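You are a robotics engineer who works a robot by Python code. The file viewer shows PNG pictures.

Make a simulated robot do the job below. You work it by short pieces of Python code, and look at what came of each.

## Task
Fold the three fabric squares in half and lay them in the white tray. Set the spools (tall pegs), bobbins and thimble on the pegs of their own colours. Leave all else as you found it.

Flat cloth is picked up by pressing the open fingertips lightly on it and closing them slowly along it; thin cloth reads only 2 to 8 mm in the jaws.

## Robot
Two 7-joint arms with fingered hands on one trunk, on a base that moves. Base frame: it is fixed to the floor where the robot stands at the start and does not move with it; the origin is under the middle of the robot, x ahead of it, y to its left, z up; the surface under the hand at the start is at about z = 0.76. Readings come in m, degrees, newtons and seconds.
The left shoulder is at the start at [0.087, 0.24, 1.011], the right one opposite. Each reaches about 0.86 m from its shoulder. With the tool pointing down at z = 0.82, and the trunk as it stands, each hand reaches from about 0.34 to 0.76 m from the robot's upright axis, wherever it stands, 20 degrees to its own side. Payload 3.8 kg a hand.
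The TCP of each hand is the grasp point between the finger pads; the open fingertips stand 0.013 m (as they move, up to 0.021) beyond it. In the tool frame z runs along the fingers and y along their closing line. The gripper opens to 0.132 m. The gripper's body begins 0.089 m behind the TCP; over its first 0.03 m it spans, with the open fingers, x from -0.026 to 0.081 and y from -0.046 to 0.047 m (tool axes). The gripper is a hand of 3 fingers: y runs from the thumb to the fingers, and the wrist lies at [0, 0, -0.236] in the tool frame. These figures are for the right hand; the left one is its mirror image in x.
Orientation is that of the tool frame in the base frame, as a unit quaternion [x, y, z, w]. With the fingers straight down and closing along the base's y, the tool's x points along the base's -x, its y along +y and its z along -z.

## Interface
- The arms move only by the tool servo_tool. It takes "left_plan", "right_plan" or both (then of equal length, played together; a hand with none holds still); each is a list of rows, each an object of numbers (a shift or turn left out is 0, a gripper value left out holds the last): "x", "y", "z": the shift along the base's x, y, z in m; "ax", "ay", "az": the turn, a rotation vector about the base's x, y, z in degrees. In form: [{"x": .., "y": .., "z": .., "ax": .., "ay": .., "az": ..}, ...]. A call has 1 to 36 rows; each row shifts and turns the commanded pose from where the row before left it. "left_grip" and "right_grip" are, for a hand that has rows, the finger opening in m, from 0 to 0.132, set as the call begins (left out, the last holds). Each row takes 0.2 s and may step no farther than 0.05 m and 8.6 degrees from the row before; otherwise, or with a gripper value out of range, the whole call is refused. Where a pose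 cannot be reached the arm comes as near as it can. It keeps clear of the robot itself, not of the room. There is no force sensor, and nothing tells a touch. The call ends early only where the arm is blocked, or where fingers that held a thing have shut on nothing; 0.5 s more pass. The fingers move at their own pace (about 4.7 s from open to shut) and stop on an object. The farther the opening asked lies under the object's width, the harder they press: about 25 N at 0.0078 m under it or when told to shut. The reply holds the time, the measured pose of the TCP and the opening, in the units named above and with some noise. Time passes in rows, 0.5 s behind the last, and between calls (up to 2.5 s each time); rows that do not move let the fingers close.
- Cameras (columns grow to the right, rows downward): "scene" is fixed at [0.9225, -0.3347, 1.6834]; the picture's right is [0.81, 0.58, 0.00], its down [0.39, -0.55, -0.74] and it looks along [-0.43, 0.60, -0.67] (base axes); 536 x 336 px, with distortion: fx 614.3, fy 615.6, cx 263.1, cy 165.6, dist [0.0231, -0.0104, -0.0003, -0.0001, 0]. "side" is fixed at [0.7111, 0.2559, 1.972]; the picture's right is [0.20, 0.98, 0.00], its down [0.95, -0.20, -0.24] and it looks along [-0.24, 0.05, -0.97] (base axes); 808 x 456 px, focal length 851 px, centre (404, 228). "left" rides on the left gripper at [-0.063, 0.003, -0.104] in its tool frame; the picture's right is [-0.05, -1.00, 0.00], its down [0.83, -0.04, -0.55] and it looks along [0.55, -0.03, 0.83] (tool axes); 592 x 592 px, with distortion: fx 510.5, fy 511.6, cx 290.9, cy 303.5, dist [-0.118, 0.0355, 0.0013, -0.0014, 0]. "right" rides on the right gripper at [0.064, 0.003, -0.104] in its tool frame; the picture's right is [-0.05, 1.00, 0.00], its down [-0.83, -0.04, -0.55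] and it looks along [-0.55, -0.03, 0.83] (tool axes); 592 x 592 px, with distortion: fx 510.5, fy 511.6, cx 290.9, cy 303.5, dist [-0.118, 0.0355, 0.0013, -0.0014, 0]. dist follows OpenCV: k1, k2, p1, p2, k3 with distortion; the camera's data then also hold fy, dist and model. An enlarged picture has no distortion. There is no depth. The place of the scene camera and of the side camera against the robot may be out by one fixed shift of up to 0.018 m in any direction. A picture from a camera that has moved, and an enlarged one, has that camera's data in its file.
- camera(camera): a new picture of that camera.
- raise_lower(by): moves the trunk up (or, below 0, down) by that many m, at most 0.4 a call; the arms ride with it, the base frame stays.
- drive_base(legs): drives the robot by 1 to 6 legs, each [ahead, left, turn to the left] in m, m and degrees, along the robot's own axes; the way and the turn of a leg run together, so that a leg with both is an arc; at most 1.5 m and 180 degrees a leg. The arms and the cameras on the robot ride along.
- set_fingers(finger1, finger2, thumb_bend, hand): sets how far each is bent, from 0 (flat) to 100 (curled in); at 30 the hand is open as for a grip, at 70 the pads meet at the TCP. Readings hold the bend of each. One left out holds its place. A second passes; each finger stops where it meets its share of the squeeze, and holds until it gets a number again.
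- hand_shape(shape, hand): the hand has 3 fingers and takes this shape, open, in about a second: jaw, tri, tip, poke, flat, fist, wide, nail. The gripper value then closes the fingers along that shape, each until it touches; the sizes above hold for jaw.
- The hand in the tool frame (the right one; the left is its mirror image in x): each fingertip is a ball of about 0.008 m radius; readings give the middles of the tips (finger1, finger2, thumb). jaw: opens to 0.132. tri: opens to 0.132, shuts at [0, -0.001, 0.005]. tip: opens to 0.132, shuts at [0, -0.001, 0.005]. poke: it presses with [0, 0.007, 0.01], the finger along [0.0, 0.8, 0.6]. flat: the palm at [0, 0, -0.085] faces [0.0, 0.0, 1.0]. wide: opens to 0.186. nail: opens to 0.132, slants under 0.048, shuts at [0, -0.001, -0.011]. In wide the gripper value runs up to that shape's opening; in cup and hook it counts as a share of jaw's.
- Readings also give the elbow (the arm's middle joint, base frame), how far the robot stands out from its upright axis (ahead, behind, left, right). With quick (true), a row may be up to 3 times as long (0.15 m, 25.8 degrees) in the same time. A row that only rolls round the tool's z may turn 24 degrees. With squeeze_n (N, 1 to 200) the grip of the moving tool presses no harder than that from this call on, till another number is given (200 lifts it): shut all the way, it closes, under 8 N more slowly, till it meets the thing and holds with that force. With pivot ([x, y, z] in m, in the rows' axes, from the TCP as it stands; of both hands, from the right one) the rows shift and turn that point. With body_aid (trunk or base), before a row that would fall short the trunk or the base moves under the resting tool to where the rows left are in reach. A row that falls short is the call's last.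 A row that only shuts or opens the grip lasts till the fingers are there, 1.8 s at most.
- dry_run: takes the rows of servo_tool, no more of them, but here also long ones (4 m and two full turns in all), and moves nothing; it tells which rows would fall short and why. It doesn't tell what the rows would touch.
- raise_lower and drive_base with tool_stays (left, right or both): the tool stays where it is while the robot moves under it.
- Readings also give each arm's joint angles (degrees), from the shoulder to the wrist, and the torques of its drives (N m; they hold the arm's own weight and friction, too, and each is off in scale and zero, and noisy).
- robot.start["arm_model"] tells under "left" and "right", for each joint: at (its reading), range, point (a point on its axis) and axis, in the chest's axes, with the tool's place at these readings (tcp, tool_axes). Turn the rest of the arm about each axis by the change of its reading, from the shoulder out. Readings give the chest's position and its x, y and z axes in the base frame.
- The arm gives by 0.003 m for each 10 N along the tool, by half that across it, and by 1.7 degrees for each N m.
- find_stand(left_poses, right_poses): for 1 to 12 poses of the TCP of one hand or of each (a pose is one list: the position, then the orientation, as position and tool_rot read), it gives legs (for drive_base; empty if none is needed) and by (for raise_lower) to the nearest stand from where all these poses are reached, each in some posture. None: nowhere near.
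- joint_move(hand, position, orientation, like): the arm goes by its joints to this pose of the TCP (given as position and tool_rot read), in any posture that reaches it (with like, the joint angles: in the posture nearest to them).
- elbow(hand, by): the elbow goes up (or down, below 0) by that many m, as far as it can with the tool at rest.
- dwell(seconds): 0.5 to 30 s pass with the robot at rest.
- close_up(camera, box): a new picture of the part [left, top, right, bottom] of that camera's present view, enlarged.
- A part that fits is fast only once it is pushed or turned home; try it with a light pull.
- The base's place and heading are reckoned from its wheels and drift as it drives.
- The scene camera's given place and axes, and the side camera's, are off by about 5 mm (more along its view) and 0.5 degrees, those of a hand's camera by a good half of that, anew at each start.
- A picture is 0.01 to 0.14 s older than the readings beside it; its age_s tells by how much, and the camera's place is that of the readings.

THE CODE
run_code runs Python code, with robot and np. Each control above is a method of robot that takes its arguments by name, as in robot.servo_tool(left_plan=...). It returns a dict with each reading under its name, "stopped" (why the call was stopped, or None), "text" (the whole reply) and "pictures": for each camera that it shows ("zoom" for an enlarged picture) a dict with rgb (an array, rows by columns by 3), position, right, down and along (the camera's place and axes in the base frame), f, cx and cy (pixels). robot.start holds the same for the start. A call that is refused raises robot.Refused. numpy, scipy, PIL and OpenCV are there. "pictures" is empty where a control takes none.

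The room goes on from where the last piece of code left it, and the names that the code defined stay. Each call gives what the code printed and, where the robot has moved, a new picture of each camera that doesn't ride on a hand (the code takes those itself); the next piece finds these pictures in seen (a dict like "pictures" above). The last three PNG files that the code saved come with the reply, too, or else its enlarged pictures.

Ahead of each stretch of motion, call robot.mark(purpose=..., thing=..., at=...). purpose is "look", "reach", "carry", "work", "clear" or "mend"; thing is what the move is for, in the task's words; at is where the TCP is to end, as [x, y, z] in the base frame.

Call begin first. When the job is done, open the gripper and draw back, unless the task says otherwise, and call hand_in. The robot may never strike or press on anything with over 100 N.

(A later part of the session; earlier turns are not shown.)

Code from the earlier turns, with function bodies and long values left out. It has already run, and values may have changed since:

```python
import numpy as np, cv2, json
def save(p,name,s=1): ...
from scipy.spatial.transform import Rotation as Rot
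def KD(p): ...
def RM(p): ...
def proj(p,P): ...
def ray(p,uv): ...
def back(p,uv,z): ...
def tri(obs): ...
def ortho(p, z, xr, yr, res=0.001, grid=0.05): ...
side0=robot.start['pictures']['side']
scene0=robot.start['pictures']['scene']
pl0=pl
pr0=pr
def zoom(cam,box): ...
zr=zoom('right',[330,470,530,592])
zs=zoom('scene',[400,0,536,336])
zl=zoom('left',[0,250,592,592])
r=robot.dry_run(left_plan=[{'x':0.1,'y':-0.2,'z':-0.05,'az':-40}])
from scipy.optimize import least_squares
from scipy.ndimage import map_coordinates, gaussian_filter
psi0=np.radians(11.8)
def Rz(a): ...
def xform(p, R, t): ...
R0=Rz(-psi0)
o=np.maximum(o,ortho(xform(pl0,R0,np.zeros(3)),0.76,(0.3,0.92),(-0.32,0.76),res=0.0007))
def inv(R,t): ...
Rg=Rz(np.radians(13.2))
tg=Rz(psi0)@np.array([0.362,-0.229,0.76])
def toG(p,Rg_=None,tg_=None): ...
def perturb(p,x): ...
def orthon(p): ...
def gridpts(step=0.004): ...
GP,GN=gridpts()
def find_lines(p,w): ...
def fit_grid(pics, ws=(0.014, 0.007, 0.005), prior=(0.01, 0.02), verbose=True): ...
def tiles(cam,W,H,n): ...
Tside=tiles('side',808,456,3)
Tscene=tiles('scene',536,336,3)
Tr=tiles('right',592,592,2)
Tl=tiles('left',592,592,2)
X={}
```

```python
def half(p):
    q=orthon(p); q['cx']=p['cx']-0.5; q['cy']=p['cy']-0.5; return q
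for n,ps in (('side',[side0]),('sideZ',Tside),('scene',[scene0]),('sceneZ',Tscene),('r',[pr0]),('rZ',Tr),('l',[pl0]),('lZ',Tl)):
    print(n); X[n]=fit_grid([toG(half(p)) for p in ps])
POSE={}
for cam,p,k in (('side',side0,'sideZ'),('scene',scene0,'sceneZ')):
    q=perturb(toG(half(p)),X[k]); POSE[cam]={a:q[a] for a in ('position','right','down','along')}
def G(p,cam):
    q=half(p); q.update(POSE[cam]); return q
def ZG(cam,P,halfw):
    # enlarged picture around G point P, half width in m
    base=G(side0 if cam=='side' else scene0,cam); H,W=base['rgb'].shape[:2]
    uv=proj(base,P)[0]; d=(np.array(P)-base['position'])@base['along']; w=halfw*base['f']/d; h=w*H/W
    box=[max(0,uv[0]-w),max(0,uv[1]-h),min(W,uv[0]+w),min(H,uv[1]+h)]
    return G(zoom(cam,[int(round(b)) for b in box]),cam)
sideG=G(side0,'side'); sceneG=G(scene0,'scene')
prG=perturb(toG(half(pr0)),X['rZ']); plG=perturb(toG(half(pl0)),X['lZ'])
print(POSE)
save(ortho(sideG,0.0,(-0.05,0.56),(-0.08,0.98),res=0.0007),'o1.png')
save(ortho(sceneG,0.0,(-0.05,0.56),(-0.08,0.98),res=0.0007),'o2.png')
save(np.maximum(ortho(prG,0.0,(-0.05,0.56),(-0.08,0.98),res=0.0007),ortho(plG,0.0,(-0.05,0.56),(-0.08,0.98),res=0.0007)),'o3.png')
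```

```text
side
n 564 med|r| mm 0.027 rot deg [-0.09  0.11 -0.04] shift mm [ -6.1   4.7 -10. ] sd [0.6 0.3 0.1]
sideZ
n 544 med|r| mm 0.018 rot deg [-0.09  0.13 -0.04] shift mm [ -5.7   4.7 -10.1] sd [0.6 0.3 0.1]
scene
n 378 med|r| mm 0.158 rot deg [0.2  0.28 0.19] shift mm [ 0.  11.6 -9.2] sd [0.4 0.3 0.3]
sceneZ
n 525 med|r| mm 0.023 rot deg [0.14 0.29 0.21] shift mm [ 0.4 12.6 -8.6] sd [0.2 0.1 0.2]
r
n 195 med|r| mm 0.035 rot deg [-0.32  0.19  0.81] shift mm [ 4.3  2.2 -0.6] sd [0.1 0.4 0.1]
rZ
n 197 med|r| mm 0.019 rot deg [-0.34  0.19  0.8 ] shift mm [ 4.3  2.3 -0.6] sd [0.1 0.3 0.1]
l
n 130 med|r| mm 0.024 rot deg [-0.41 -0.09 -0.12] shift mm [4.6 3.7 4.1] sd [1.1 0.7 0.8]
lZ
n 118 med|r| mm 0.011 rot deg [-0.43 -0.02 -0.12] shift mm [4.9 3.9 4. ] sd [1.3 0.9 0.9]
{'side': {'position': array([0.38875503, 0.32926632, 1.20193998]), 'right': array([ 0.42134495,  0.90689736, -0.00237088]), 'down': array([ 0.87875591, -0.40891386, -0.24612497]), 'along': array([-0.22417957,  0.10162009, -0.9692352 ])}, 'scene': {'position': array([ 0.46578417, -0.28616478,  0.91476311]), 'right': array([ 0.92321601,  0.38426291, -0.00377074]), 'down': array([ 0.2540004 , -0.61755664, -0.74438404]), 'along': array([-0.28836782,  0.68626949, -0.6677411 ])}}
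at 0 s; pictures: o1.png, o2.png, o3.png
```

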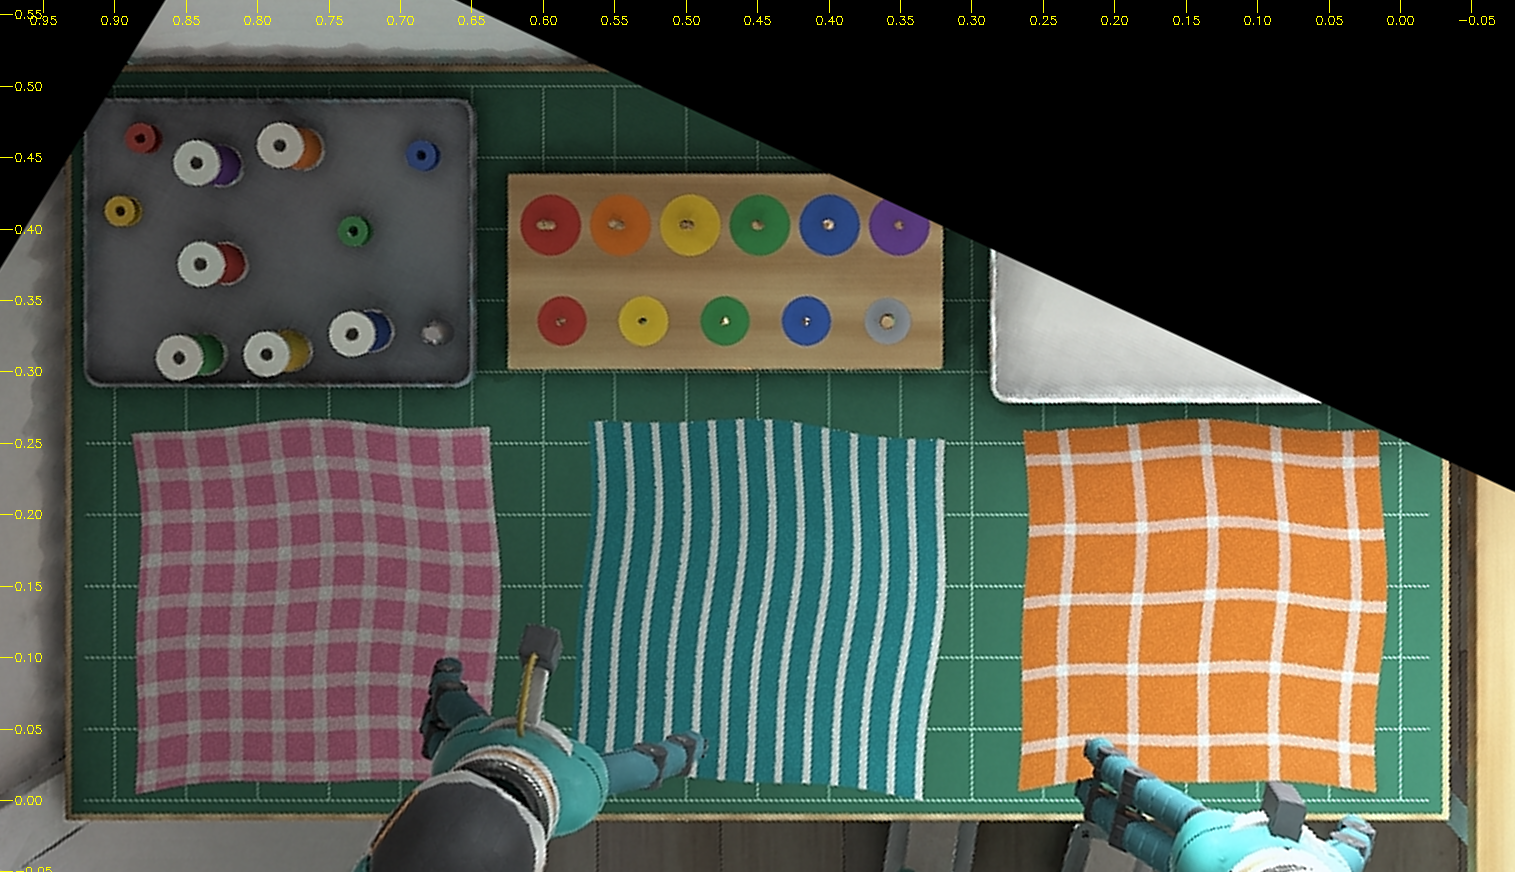

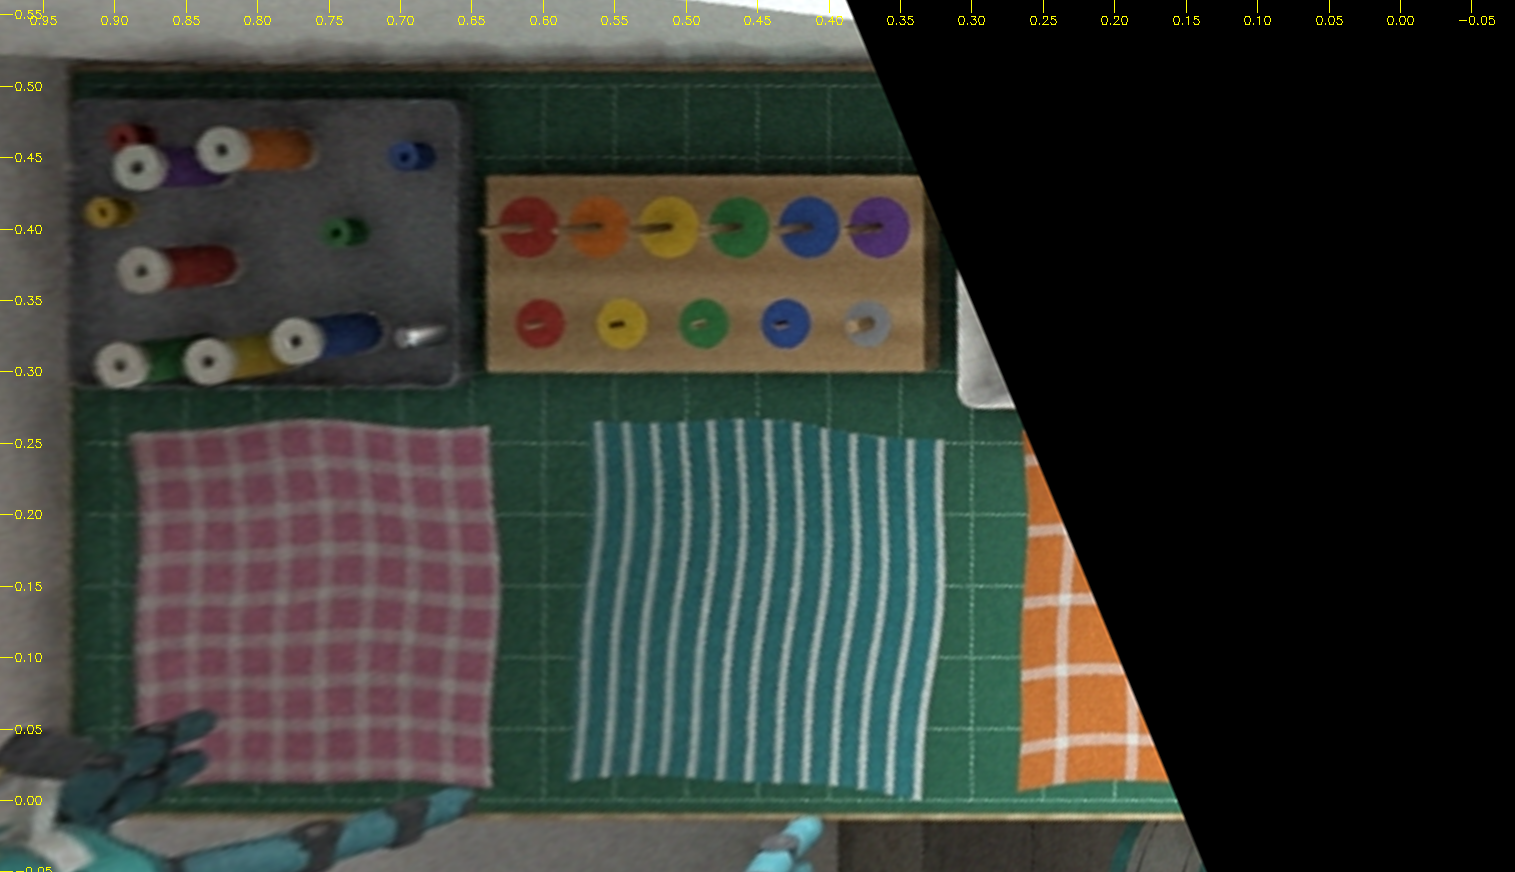

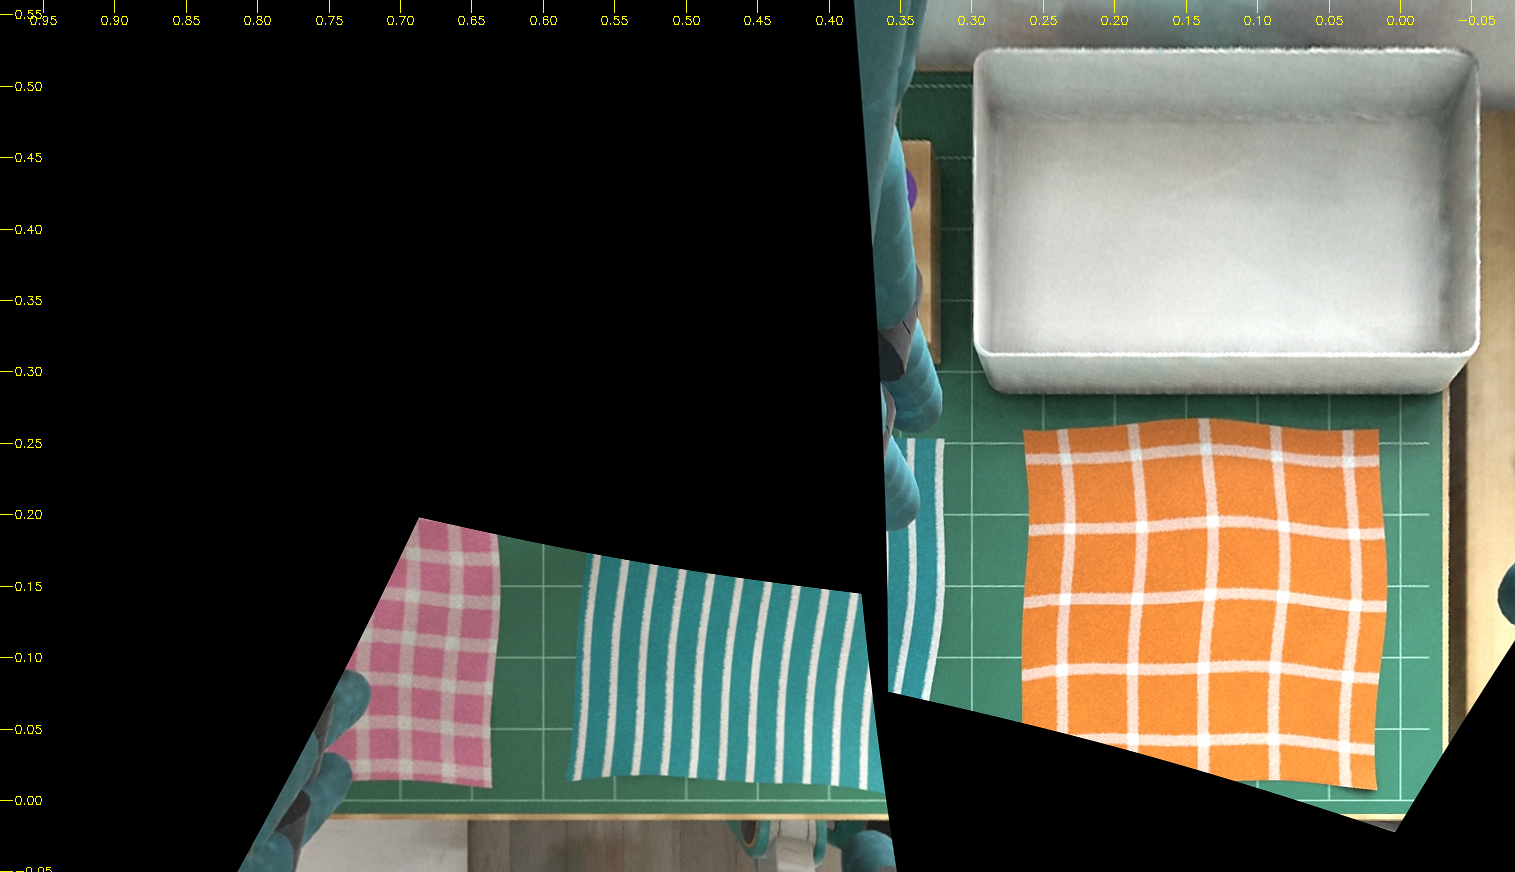

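```python
np.set_printoptions(suppress=True,precision=4,linewidth=160)
def plane(p,uv,axis,val):
    d=ray(p,uv); t=(val-p['position'][axis])/d[:,axis]; return p['position']+d*t[:,None]
print('cams',prG['position'],plG['position'])
print('left wall floor line',back(plG,[[178,315],[195,365],[208,405]],-0.76))
print('legs',back(plG,[[355,420],[237,438],[280,555],[213,407]],-0.76))
zrG=perturb(toG(half(zr)),X['rZ'])
for u in (0.52,0.5,0.48,0.46,0.44):
    print(u,plane(zrG,[[0,468],[342,424],[372,518],[0,560],[389,591]],0,u).round(3).tolist())
zsG=G(zs,'scene')
for u in (0.52,0.5,0.48,0.46):
    print('scene white edge',u,plane(sceneG,[[480,330],[508,232],[535,135]],0,u).round(3).tolist())
print('room corner',plane(sceneG,[[490,135],[530,5]],1,0.94))
print('feet',back(sideG,[[218,143],[222,212],[300,175]],-0.74))
a=zoom('scene',[456,200,536,250]); b=zoom('scene',[456,120,536,170]); 
save(np.vstack([b['rgb'],a['rgb']]),'a.png')
a=zoom('scene',[60,160,200,305]); save(a,'b.png',2)
a=zoom('scene',[200,40,330,170]); save(a,'c.png',2)
```

```text
cams [0.0194 0.1818 0.3494] [0.1775 0.5342 0.2982]
left wall floor line [[-0.5056  0.9456 -0.76  ]
 [-0.6739  0.9488 -0.76  ]
 [-0.8271  0.954  -0.76  ]]
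legs [[-0.9625  0.5404 -0.76  ]
 [-0.9786  0.9038 -0.76  ]
 [-1.6637  0.8986 -0.76  ]
 [-0.8374  0.9417 -0.76  ]]
0.52 [[0.52, 0.08, 0.091], [0.52, 0.199, 0.092], [0.52, 0.201, 0.123], [0.52, 0.078, 0.121], [0.52, 0.2, 0.144]]
0.5 [[0.5, 0.084, 0.101], [0.5, 0.199, 0.102], [0.5, 0.2, 0.132], [0.5, 0.082, 0.13], [0.5, 0.2, 0.152]]
0.48 [[0.48, 0.088, 0.112], [0.48, 0.198, 0.113], [0.48, 0.199, 0.141], [0.48, 0.086, 0.139], [0.48, 0.199, 0.161]]
0.46 [[0.46, 0.092, 0.122], [0.46, 0.197, 0.123], [0.46, 0.199, 0.15], [0.46, 0.091, 0.149], [0.46, 0.198, 0.169]]
0.44 [[0.44, 0.096, 0.132], [0.44, 0.196, 0.133], [0.44, 0.198, 0.159], [0.44, 0.095, 0.158], [0.44, 0.197, 0.177]]
scene white edge 0.52 [[0.52, 0.053, 0.466], [0.52, 0.106, 0.534], [0.52, 0.163, 0.594]]
scene white edge 0.5 [[0.5, -0.072, 0.632], [0.5, -0.038, 0.674], [0.5, -0.003, 0.712]]
scene white edge 0.48 [[0.48, -0.197, 0.797], [0.48, -0.183, 0.815], [0.48, -0.168, 0.831]]
scene white edge 0.46 [[0.46, -0.322, 0.963], [0.46, -0.328, 0.955], [0.46, -0.334, 0.949]]
room corner [[0.523  0.94   0.0105]
 [0.5212 0.94   0.3372]]
feet [[-0.4406  0.2152 -0.74  ]
 [-0.276   0.1593 -0.74  ]
 [-0.2824  0.3629 -0.74  ]]
at 0 s; pictures: a.png, b.png, c.png
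```

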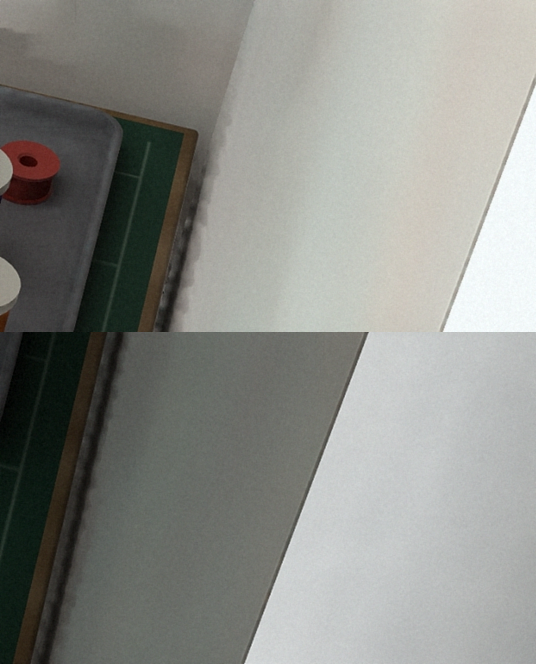

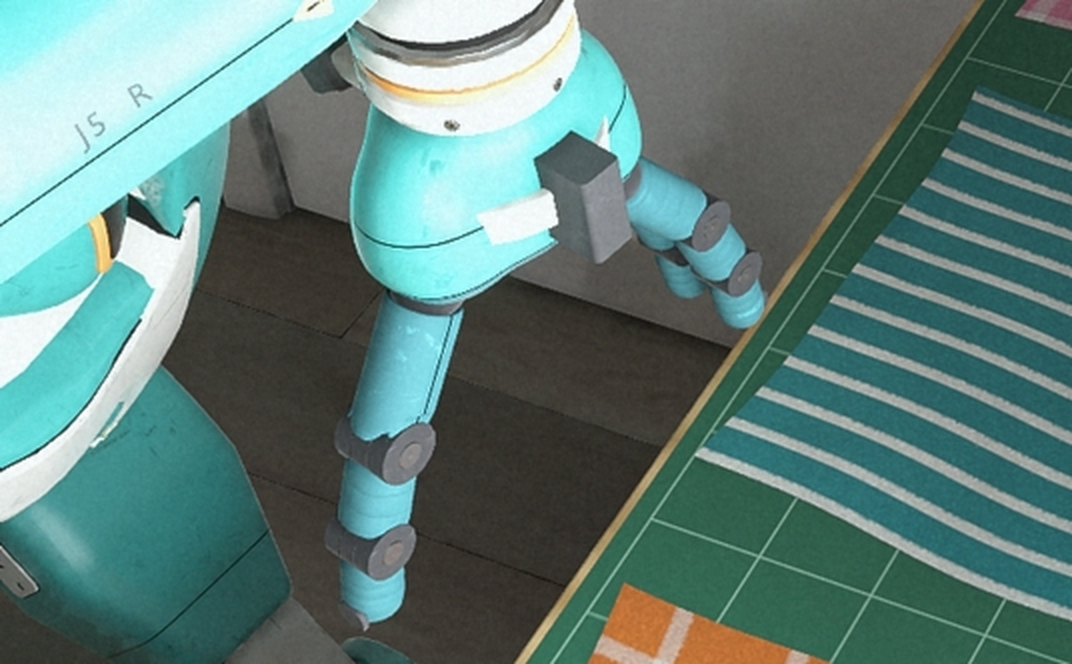

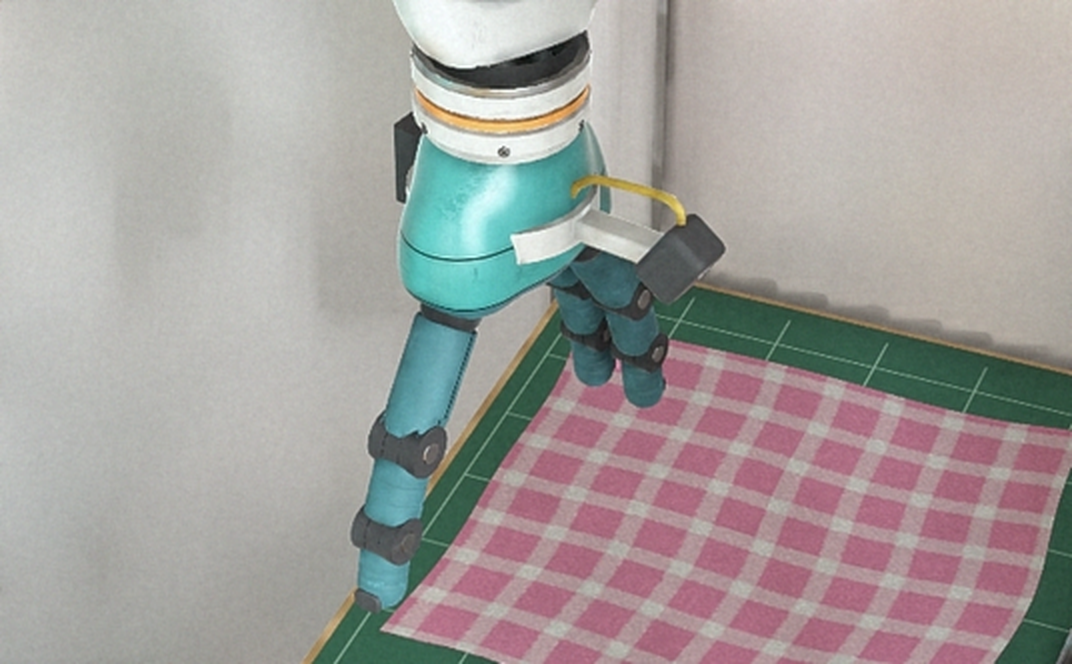

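```python
a=G(zoom('scene',[456,200,536,250]),'scene'); b=G(zoom('scene',[456,120,536,170]),'scene'); c=G(zoom('scene',[440,286,520,336]),'scene')
pts=[]
for p in (b,a,c):
    g=gaussian_filter(p['rgb'].astype(float).mean(2),1)
    for r in range(100,320,40):
        d=np.diff(g[r]); k=np.argmax(d[150:])+150
        pts.append(ray(p,[k+0.5,r])[0])
pts=np.array(pts); U,S,V=np.linalg.svd(pts); print(V[2],(pts@V[2]).round(4))
print((sceneG['position']+pts*((0.52-sceneG['position'][0])/pts[:,0])[:,None]).round(3))
save(np.vstack([b['rgb'],a['rgb'],c['rgb']]),'a.png')
z=zoom('right',[380,520,490,592]); save(z,'b.png')
z=zoom('right',[0,420,300,592]); save(z,'c.png')
```

```text
[ 0.9928 -0.1201 -0.0002] [ 0.      0.      0.      0.      0.      0.     -0.     -0.     -0.     -0.     -0.     -0.      0.0001 -0.0001 -0.0001  0.0001 -0.0001  0.0003]
[[0.52  0.162 0.595]
 [0.52  0.162 0.588]
 [0.52  0.162 0.582]
 [0.52  0.162 0.575]
 [0.52  0.162 0.568]
 [0.52  0.162 0.561]
 [0.52  0.163 0.499]
 [0.52  0.163 0.491]
 [0.52  0.163 0.483]
 [0.52  0.163 0.474]
 [0.52  0.163 0.466]
 [0.52  0.163 0.457]
 [0.52  0.162 0.367]
 [0.52  0.164 0.355]
 [0.52  0.164 0.344]
 [0.52  0.162 0.334]
 [0.52  0.164 0.32 ]
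 [0.52  0.161 0.312]]
at 0 s; pictures: a.png, b.png, c.png
```

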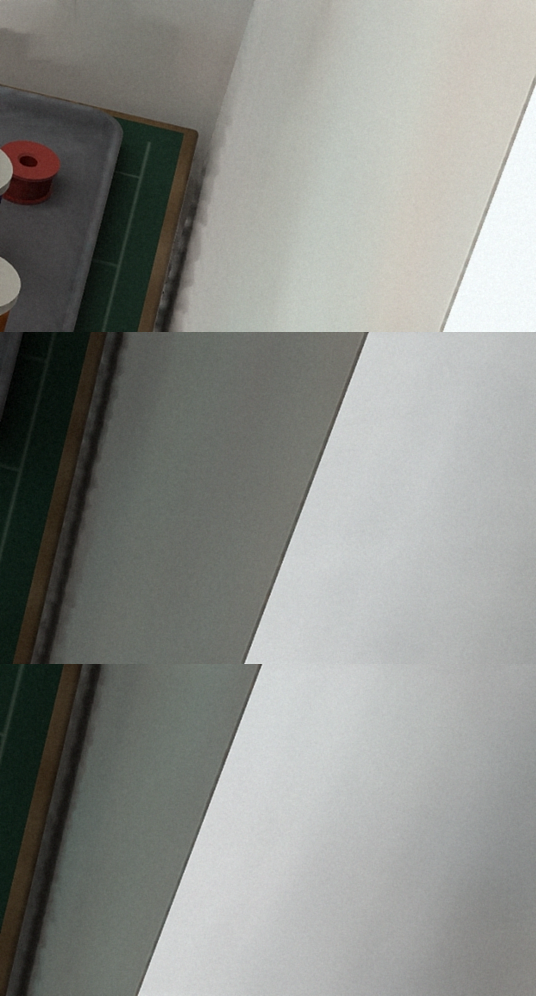

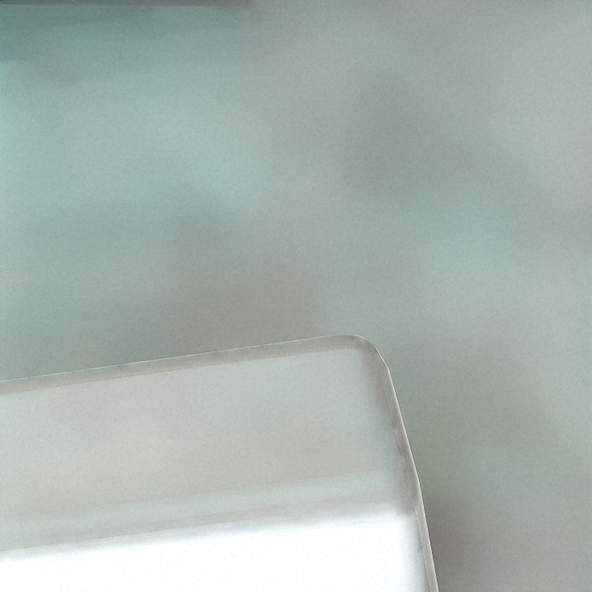

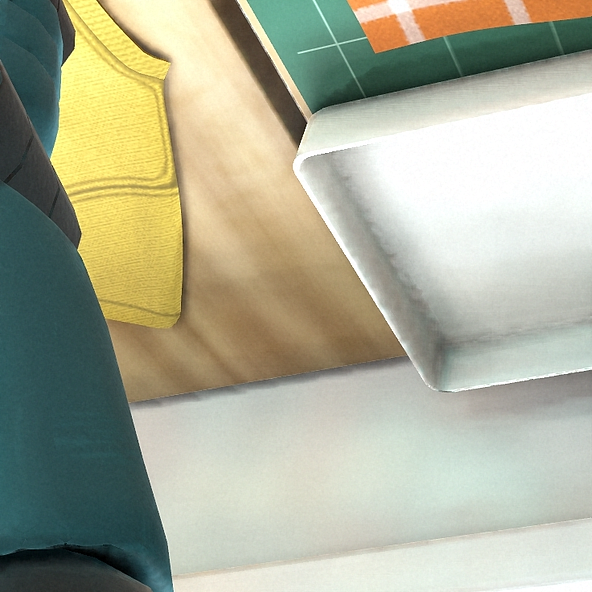

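```python
tg=tg-Rg@np.array([0.0045,0.003,0.0017])
ST={'r':robot.start}
def cur(h):
    r=ST['r']; return np.array(r[h+'_position'],float),Rot.from_quat(r[h+'_tool_rot'])
def g2b(P,R=None):
    Pb=Rg@np.array(P,float)+tg
    return Pb if R is None else (Pb,Rot.from_matrix(Rg)*R)
def b2g(P,R=None):
    Pg=Rg.T@(np.array(P,float)-tg)
    return Pg if R is None else (Pg,Rot.from_matrix(Rg.T)*R)
DOWN=Rot.from_quat([0,1,0,0])
def ori(yaw=-90,fwd=0,left=0):
    # G frame: fingers down, turned by yaw; fwd: fingertips point forward; left: fingertips point left
    return Rot.from_rotvec(np.radians([left,-fwd,0]))*Rot.from_euler('z',yaw,degrees=True)*DOWN
def baseG():
    x,y,h=ST['r']['robot x, y, heading']; p=b2g([x,y,0]); return np.array([p[0],p[1],h-np.degrees(np.arctan2(Rg[1,0],Rg[0,0]))])
def rows_from(poses):
    out=[]
    for (p0,r0),(p1,r1) in zip(poses[:-1],poses[1:]):
        d=p1-p0; a=np.degrees((r1*r0.inv()).as_rotvec())
        out.append({k:float(round(v,5)) for k,v in zip(('x','y','z','ax','ay','az'),np.r_[d,a])})
    return out
def dry_at(stand,left=None,right=None):
    # as if the robot stood at stand (G: u,v,heading); left/right: lists of G poses
    x,y,h=ST['r']['robot x, y, heading']
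    Rr=Rz(np.radians(h-stand[2])); kw={}
    for hand,L in (('left',left),('right',right)):
        if L is None: continue
        ps=[cur(hand)]+[(Rr@(np.array(P)-[stand[0],stand[1],0])+[x,y,tg[2]],Rot.from_matrix(Rr)*R) for P,R in L]
        kw[hand+'_plan']=rows_from(ps)
    try: return robot.dry_run(**kw)['text']
    except robot.Refused as e: return 'REFUSED '+str(e)
print(baseG())
def seq(vc,s):
    L=[([0.137,vc+s,0.08],ori()),([0.137,vc+s,0.02],ori()),([0.137,vc+s,0.18],ori()),([0.44,0.13+s,0.18],ori(fwd=20)),([0.44,0.13+s,0.13],ori(fwd=20)),([0.35,0.13+s,0.03],ori(fwd=20)),([0.35,0.13+s,0.15],ori(fwd=10))]
    return L
for st in ([-0.26,0.17,0],[-0.24,0.2,0],[-0.28,0.17,0]):
    print(st)
    a=seq(0.137,0.095)+seq(0.45,0.095); b=seq(0.137,-0.095)+seq(0.45,-0.095)
    print(dry_at(st,a,b))
```

```text
[ -0.3534   0.2433 -13.3   ]
[-0.26, 0.17, 0]
every row is in reach
left fingertips at the last pose, as now bent (base frame): [[0.682, 0.044, 0.916], [0.682, 0.068, 0.916], [0.535, 0.056, 0.891]]
right fingertips at the last pose, as now bent (base frame): [[0.681, -0.122, 0.916], [0.681, -0.146, 0.916], [0.535, -0.133, 0.891]]
[-0.24, 0.2, 0]
every row is in reach
left fingertips at the last pose, as now bent (base frame): [[0.662, 0.014, 0.916], [0.662, 0.038, 0.916], [0.515, 0.026, 0.891]]
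right fingertips at the last pose, as now bent (base frame): [[0.661, -0.152, 0.916], [0.661, -0.176, 0.916], [0.514, -0.163, 0.891]]
[-0.28, 0.17, 0]
every row is in reach
left fingertips at the last pose, as now bent (base frame): [[0.702, 0.044, 0.916], [0.702, 0.068, 0.916], [0.555, 0.056, 0.891]]
right fingertips at the last pose, as now bent (base frame): [[0.701, -0.122, 0.916], [0.701, -0.146, 0.916], [0.555, -0.133, 0.891]]
at 0 s; pictures: scene, side
```

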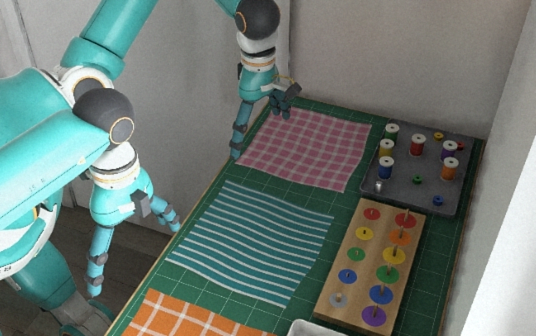

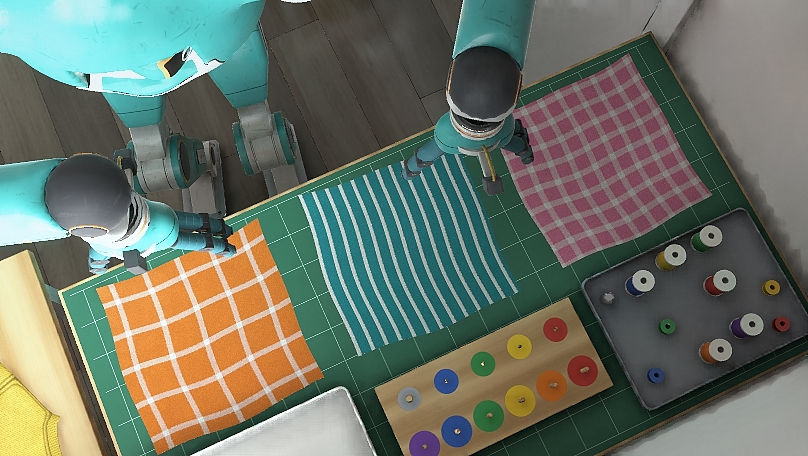

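```python
ZS={};ZC={}
for k,P in {'t1':[0.33,0.72,0.02],'t2':[0.33,0.83,0.02],'t3':[0.43,0.71,0.02],'t4':[0.43,0.84,0.02],'b1':[0.335,0.38,0.02],'b2':[0.335,0.48,0.02],'b3':[0.335,0.56,0.02],'b4':[0.40,0.38,0.03],'b5':[0.40,0.48,0.03],'b6':[0.40,0.57,0.03]}.items():
    ZS[k]=ZG('side',P,0.10); ZC[k]=ZG('scene',P,0.095)
save(np.vstack([np.hstack([ZS['t1']['rgb'],ZS['t2']['rgb']]),np.hstack([ZS['t3']['rgb'],ZS['t4']['rgb']])]),'a.png')
save(np.vstack([np.hstack([ZC['t1']['rgb'],ZC['t2']['rgb']]),np.hstack([ZC['t3']['rgb'],ZC['t4']['rgb']])]),'b.png',1.5)
save(np.vstack([np.hstack([ZC['b1']['rgb'],ZC['b3']['rgb']]),np.hstack([ZC['b4']['rgb'],ZC['b6']['rgb']])]),'c.png',1.5)
```

```text
at 0 s; pictures: a.png, b.png, c.png
```

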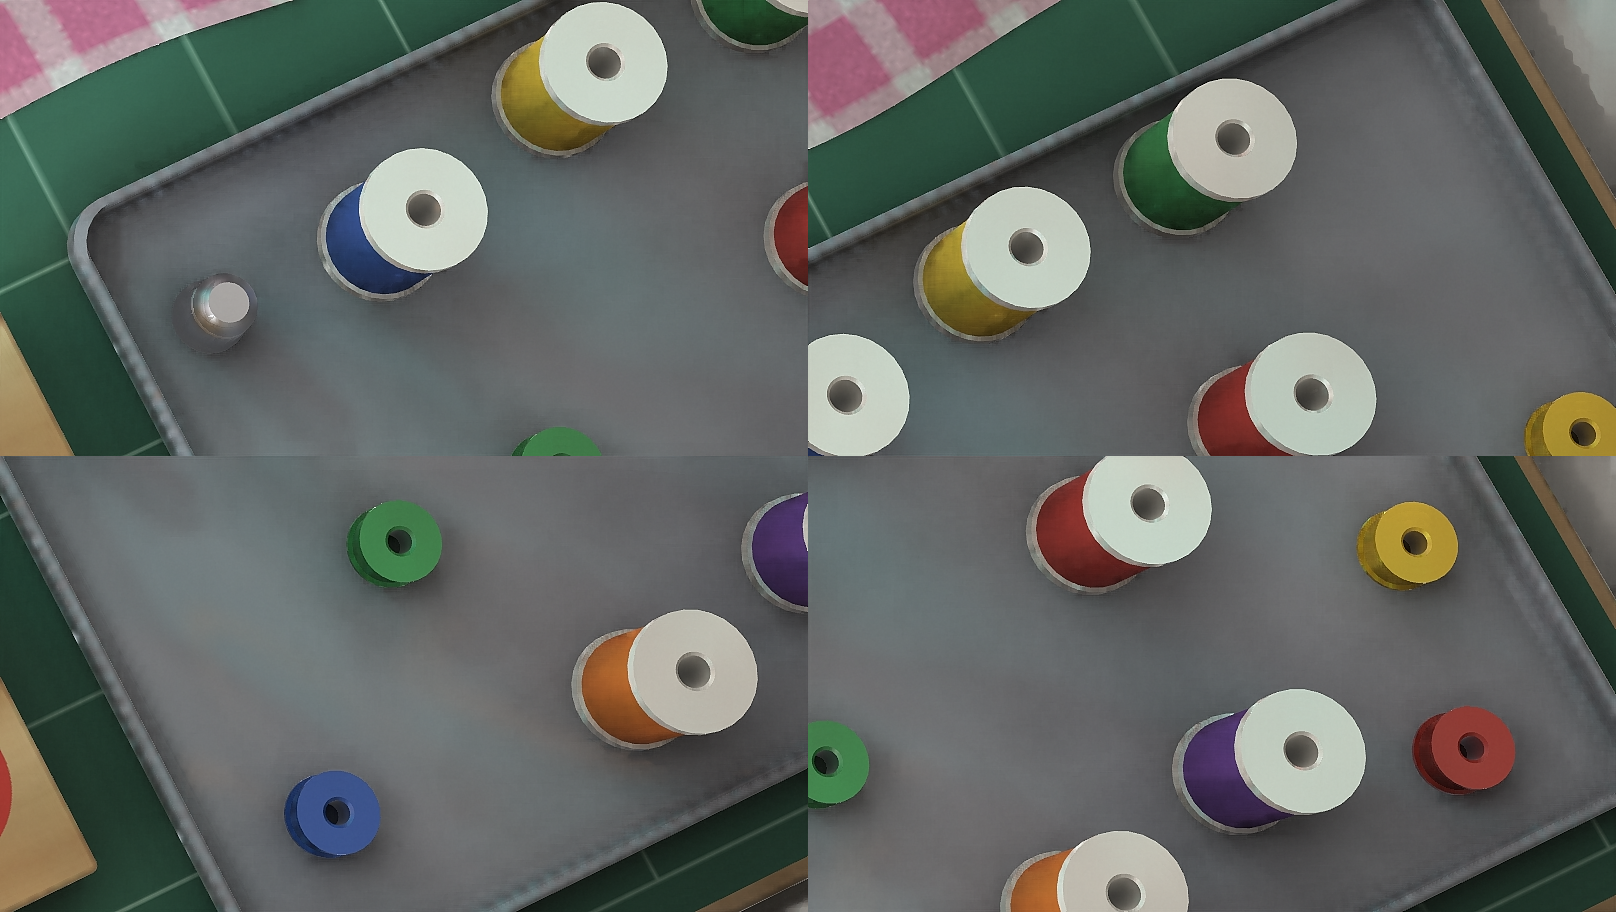

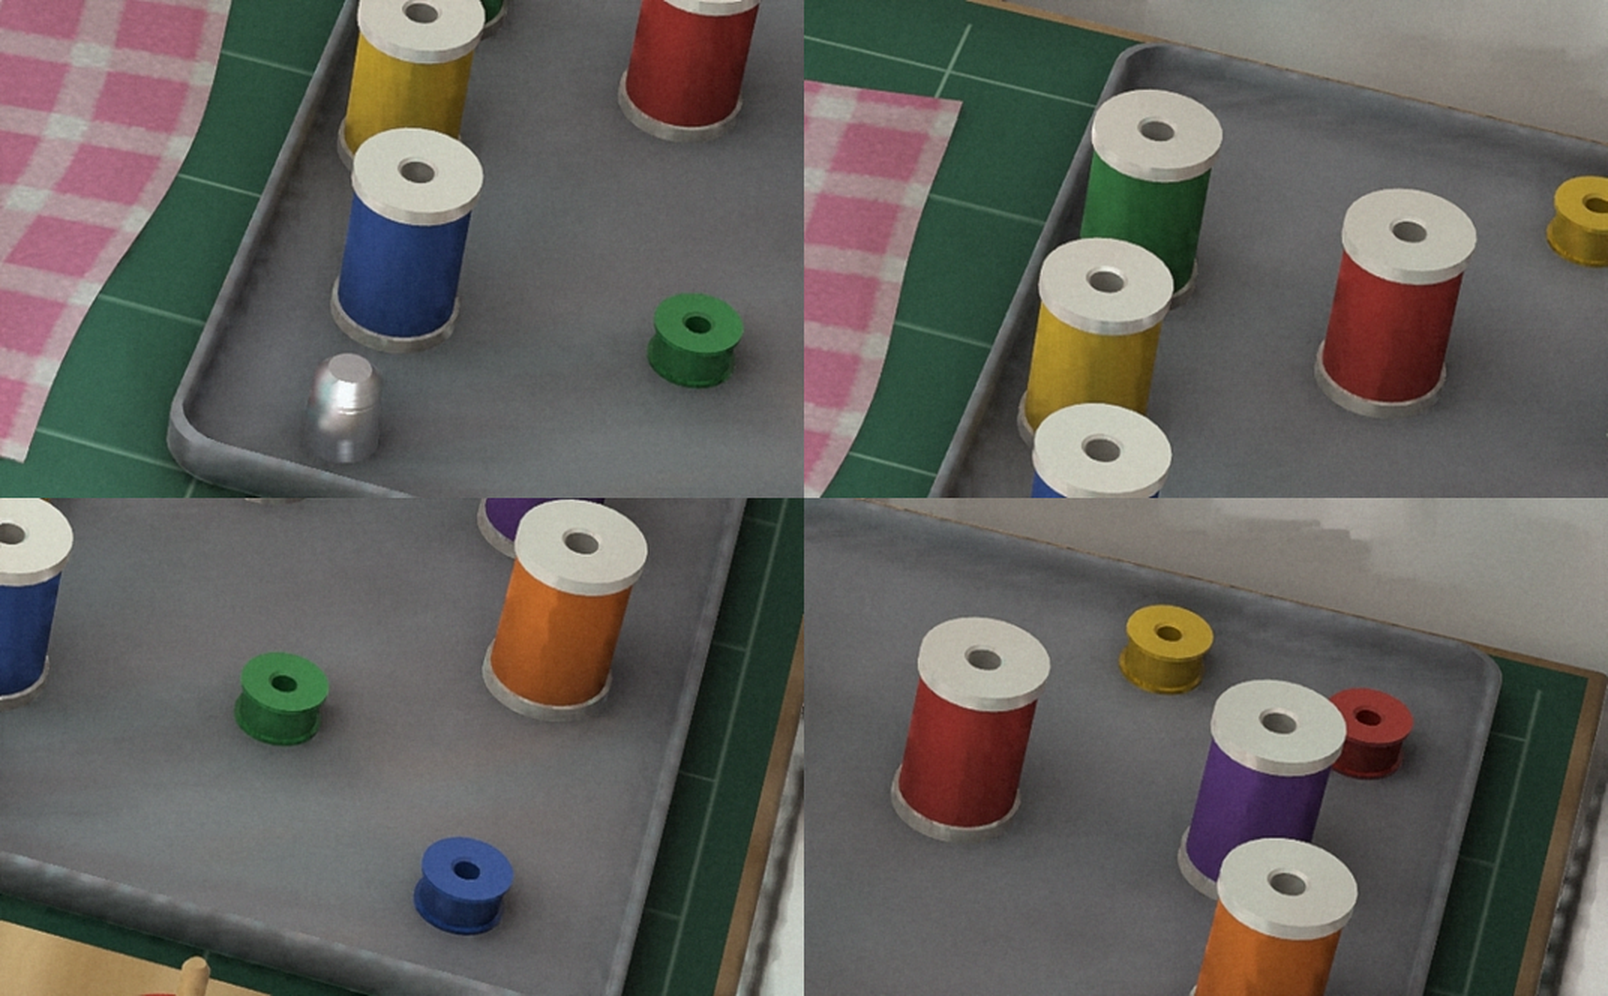

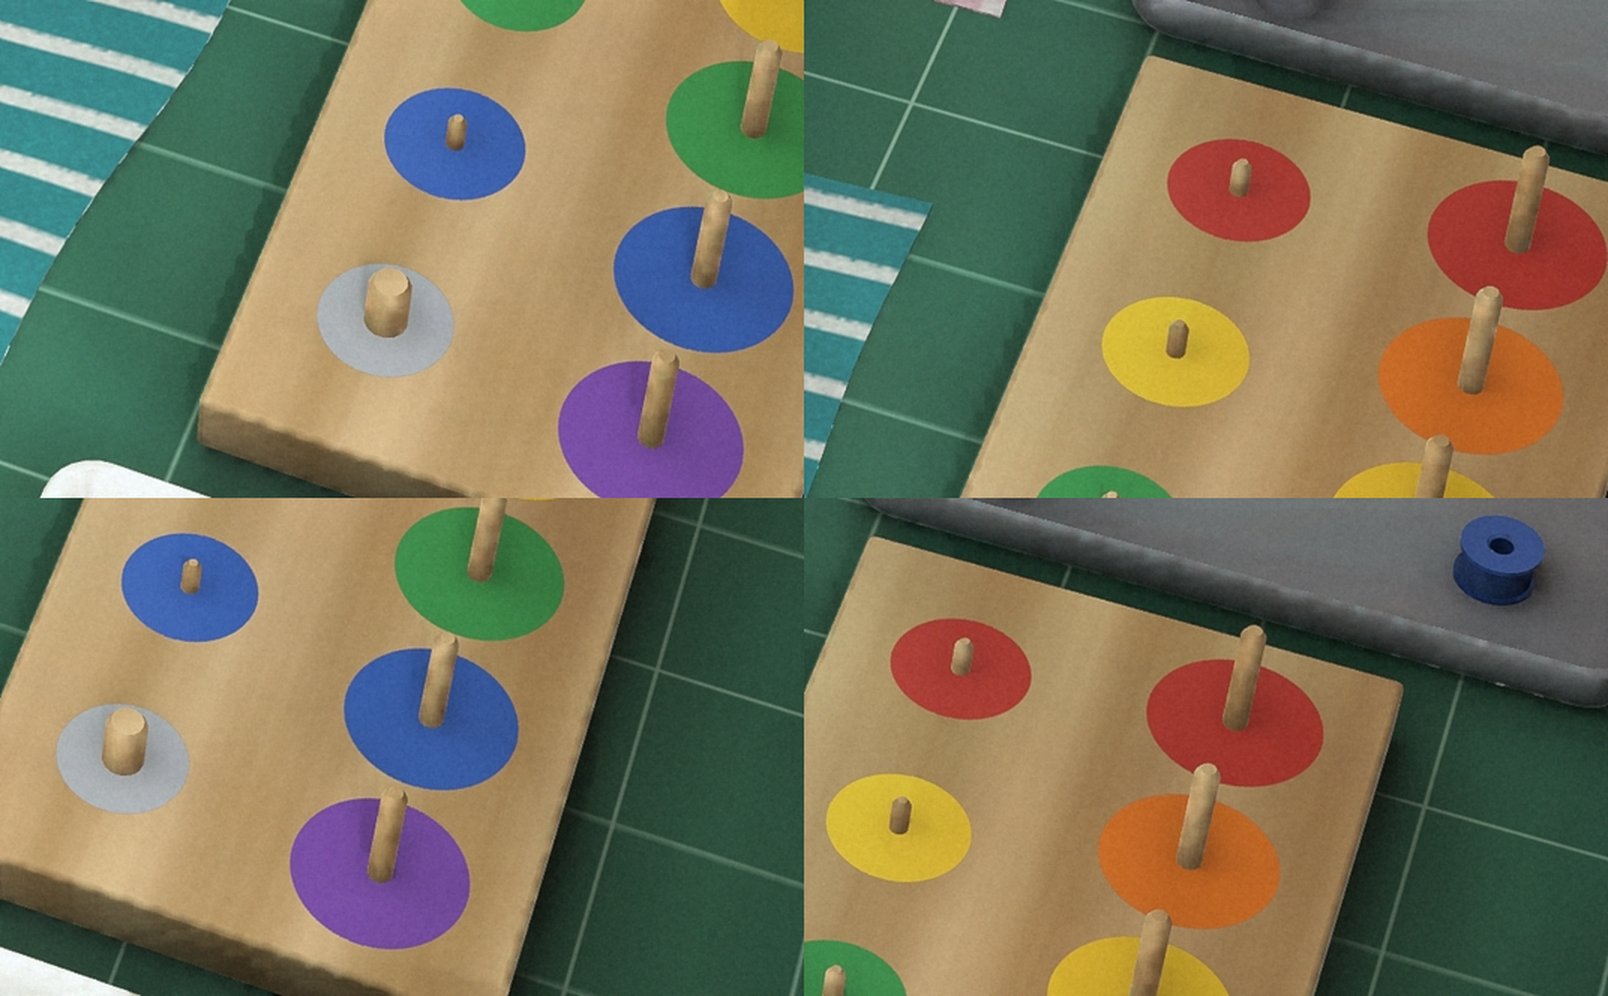

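```python
def leg_to(stand):
    b=baseG(); d=Rz(-np.radians(b[2]))[:2,:2]@(np.array(stand[:2])-b[:2]); th=np.radians(stand[2]-b[2])
    if abs(th)>1e-3:
        V=np.array([[np.sin(th),-(1-np.cos(th))],[1-np.cos(th),np.sin(th)]])/th; d=np.linalg.solve(V,d)
    return [float(d[0]),float(d[1]),float(np.degrees(th))]
def show(r=None):
    r=r or ST['r']
    print('t',r['t'],'stopped',r['stopped'],'base',baseG().round(3))
    for h in ('left','right'):
        p,R=b2g(*cur(h)); M=R.as_matrix()
        print(h,'G',p.round(4),'z',M[:,2].round(3),'y',M[:,1].round(3),'open',r[h+'_opening'],'bend',r[h+'_bend'],'elbowG',b2g(r[h+'_elbow']).round(3),'q',r[h+'_joint angles'])
def mark(purpose,thing,P): robot.mark(purpose=purpose,thing=thing,at=[float(v) for v in g2b(P)])
mark('reach','orange fabric square',[0.137,0.137,0.02])
lg=leg_to([-0.26,0.18,0]); print(lg)
ST['r']=robot.drive_base(legs=[lg]); print(ST['r']['text']); show()
for k,p in ST['r']['pictures'].items(): print(k,p['position'])
```

```text
[0.10028924059435586, -0.05217965083570146, 13.299999999999999]
t: 1.6
left_position: [0.3896, 0.4375, 0.9503]
left_tool_rot: [-0.116, 0.993, 0.003, -0.002]
left_opening: 0.1319
left_shape: jaw
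left_bend: [30.0, 30.0, 30.0]
left_fingertips: [[-0.0117, 0.074, 0.0056], [0.0114, 0.0742, 0.0049], [0.0003, -0.0751, 0.004]]
left_joint angles: [54.8, 132.9, -18.9, 115.4, 127.8, -81.7, 112.8]
left_joint torques: [4.32, 10.01, 4.87, -3.81, -0.07, -0.03, 0.04]
left_elbow: [0.0931, 0.462, 1.2129]
right_position: [0.5274, 0.0819, 1.0067]
right_tool_rot: [-0.11, 0.994, 0.0, 0.002]
right_opening: 0.1319
right_shape: jaw
right_bend: [30.0, 30.0, 30.0]
right_fingertips: [[0.0119, 0.0742, 0.005], [-0.0121, 0.0743, 0.0049], [-0.0008, -0.0749, 0.0044]]
right_joint angles: [147.1, 42.9, -78.2, 91.8, 118.6, -96.5, -6.4]
right_joint torques: [14.93, 3.25, 5.19, -4.15, 0.14, -0.05, -0.11]
right_elbow: [0.5322, -0.2129, 1.1949]
trunk travel left (down, up): [-0.323, 0.158]
robot x, y, heading: [0.1042, -0.0408, 13.1]
stands out: [0.48, 0.28, 0.57, 0.32]
chest position: [0.1551, -0.0297, 1.0233]
chest axes: [[0.8342, 0.1935, -0.5164], [-0.2258, 0.9742, 0.0002], [0.5031, 0.1164, 0.8564]]
t 1.6 stopped None base [-0.26   0.177 -0.1  ]
left G [0.1274 0.5778 0.192 ] z [-0.003  0.006 -1.   ] y [-0.002  1.     0.006] open 0.1319 bend [30.0, 30.0, 30.0] elbowG [-0.156  0.669  0.455] q [54.8, 132.9, -18.9, 115.4, 127.8, -81.7, 112.8]
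right G [0.1804 0.2001 0.2484] z [ 0.004 -0.    -1.   ] y [ 0.01  1.   -0.  ] open 0.1319 bend [30.0, 30.0, 30.0] elbowG [ 0.118 -0.088  0.437] q [147.1, 42.9, -78.2, 91.8, 118.6, -96.5, -6.4]
at 2 s; pictures: scene, side
```

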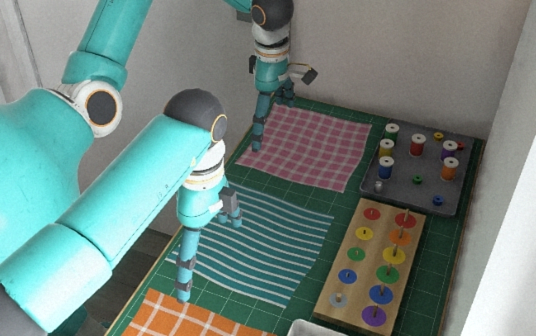

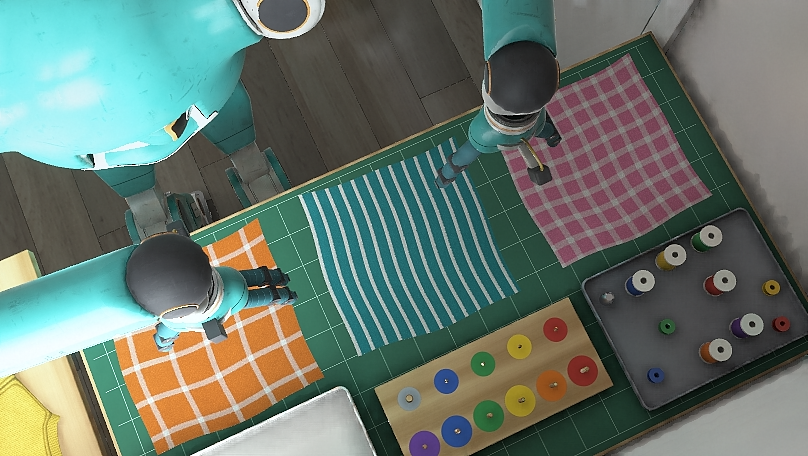

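```python
def handpic(h,fit=True,ws=(0.014,0.007,0.005),n=2,verbose=True):
    p=robot.camera(camera=h)['pictures'][h]
    pg=toG(half(p))
    if not fit: return pg,None
    ps=[toG(half(q)) for q in tiles(h,592,592,n)] if n>1 else [pg]
    x=fit_grid(ps,ws=ws,prior=(0.008,0.008),verbose=verbose)
    return perturb(pg,x),x
pr1,xr=handpic('right'); pl1,xl=handpic('left')
save(np.hstack([pl1['rgb'],pr1['rgb']]),'a.png',1.3)
```

```text
n 173 med|r| mm 0.023 rot deg [-0.37  0.12  0.99] shift mm [-0.9  2.9 -2.3] sd [0.2 0.3 0.2]
n 94 med|r| mm 0.009 rot deg [-0.38 -0.08  0.09] shift mm [-1.8  4.8  1.9] sd [1.1 0.6 1. ]
at 2 s; pictures: a.png
```

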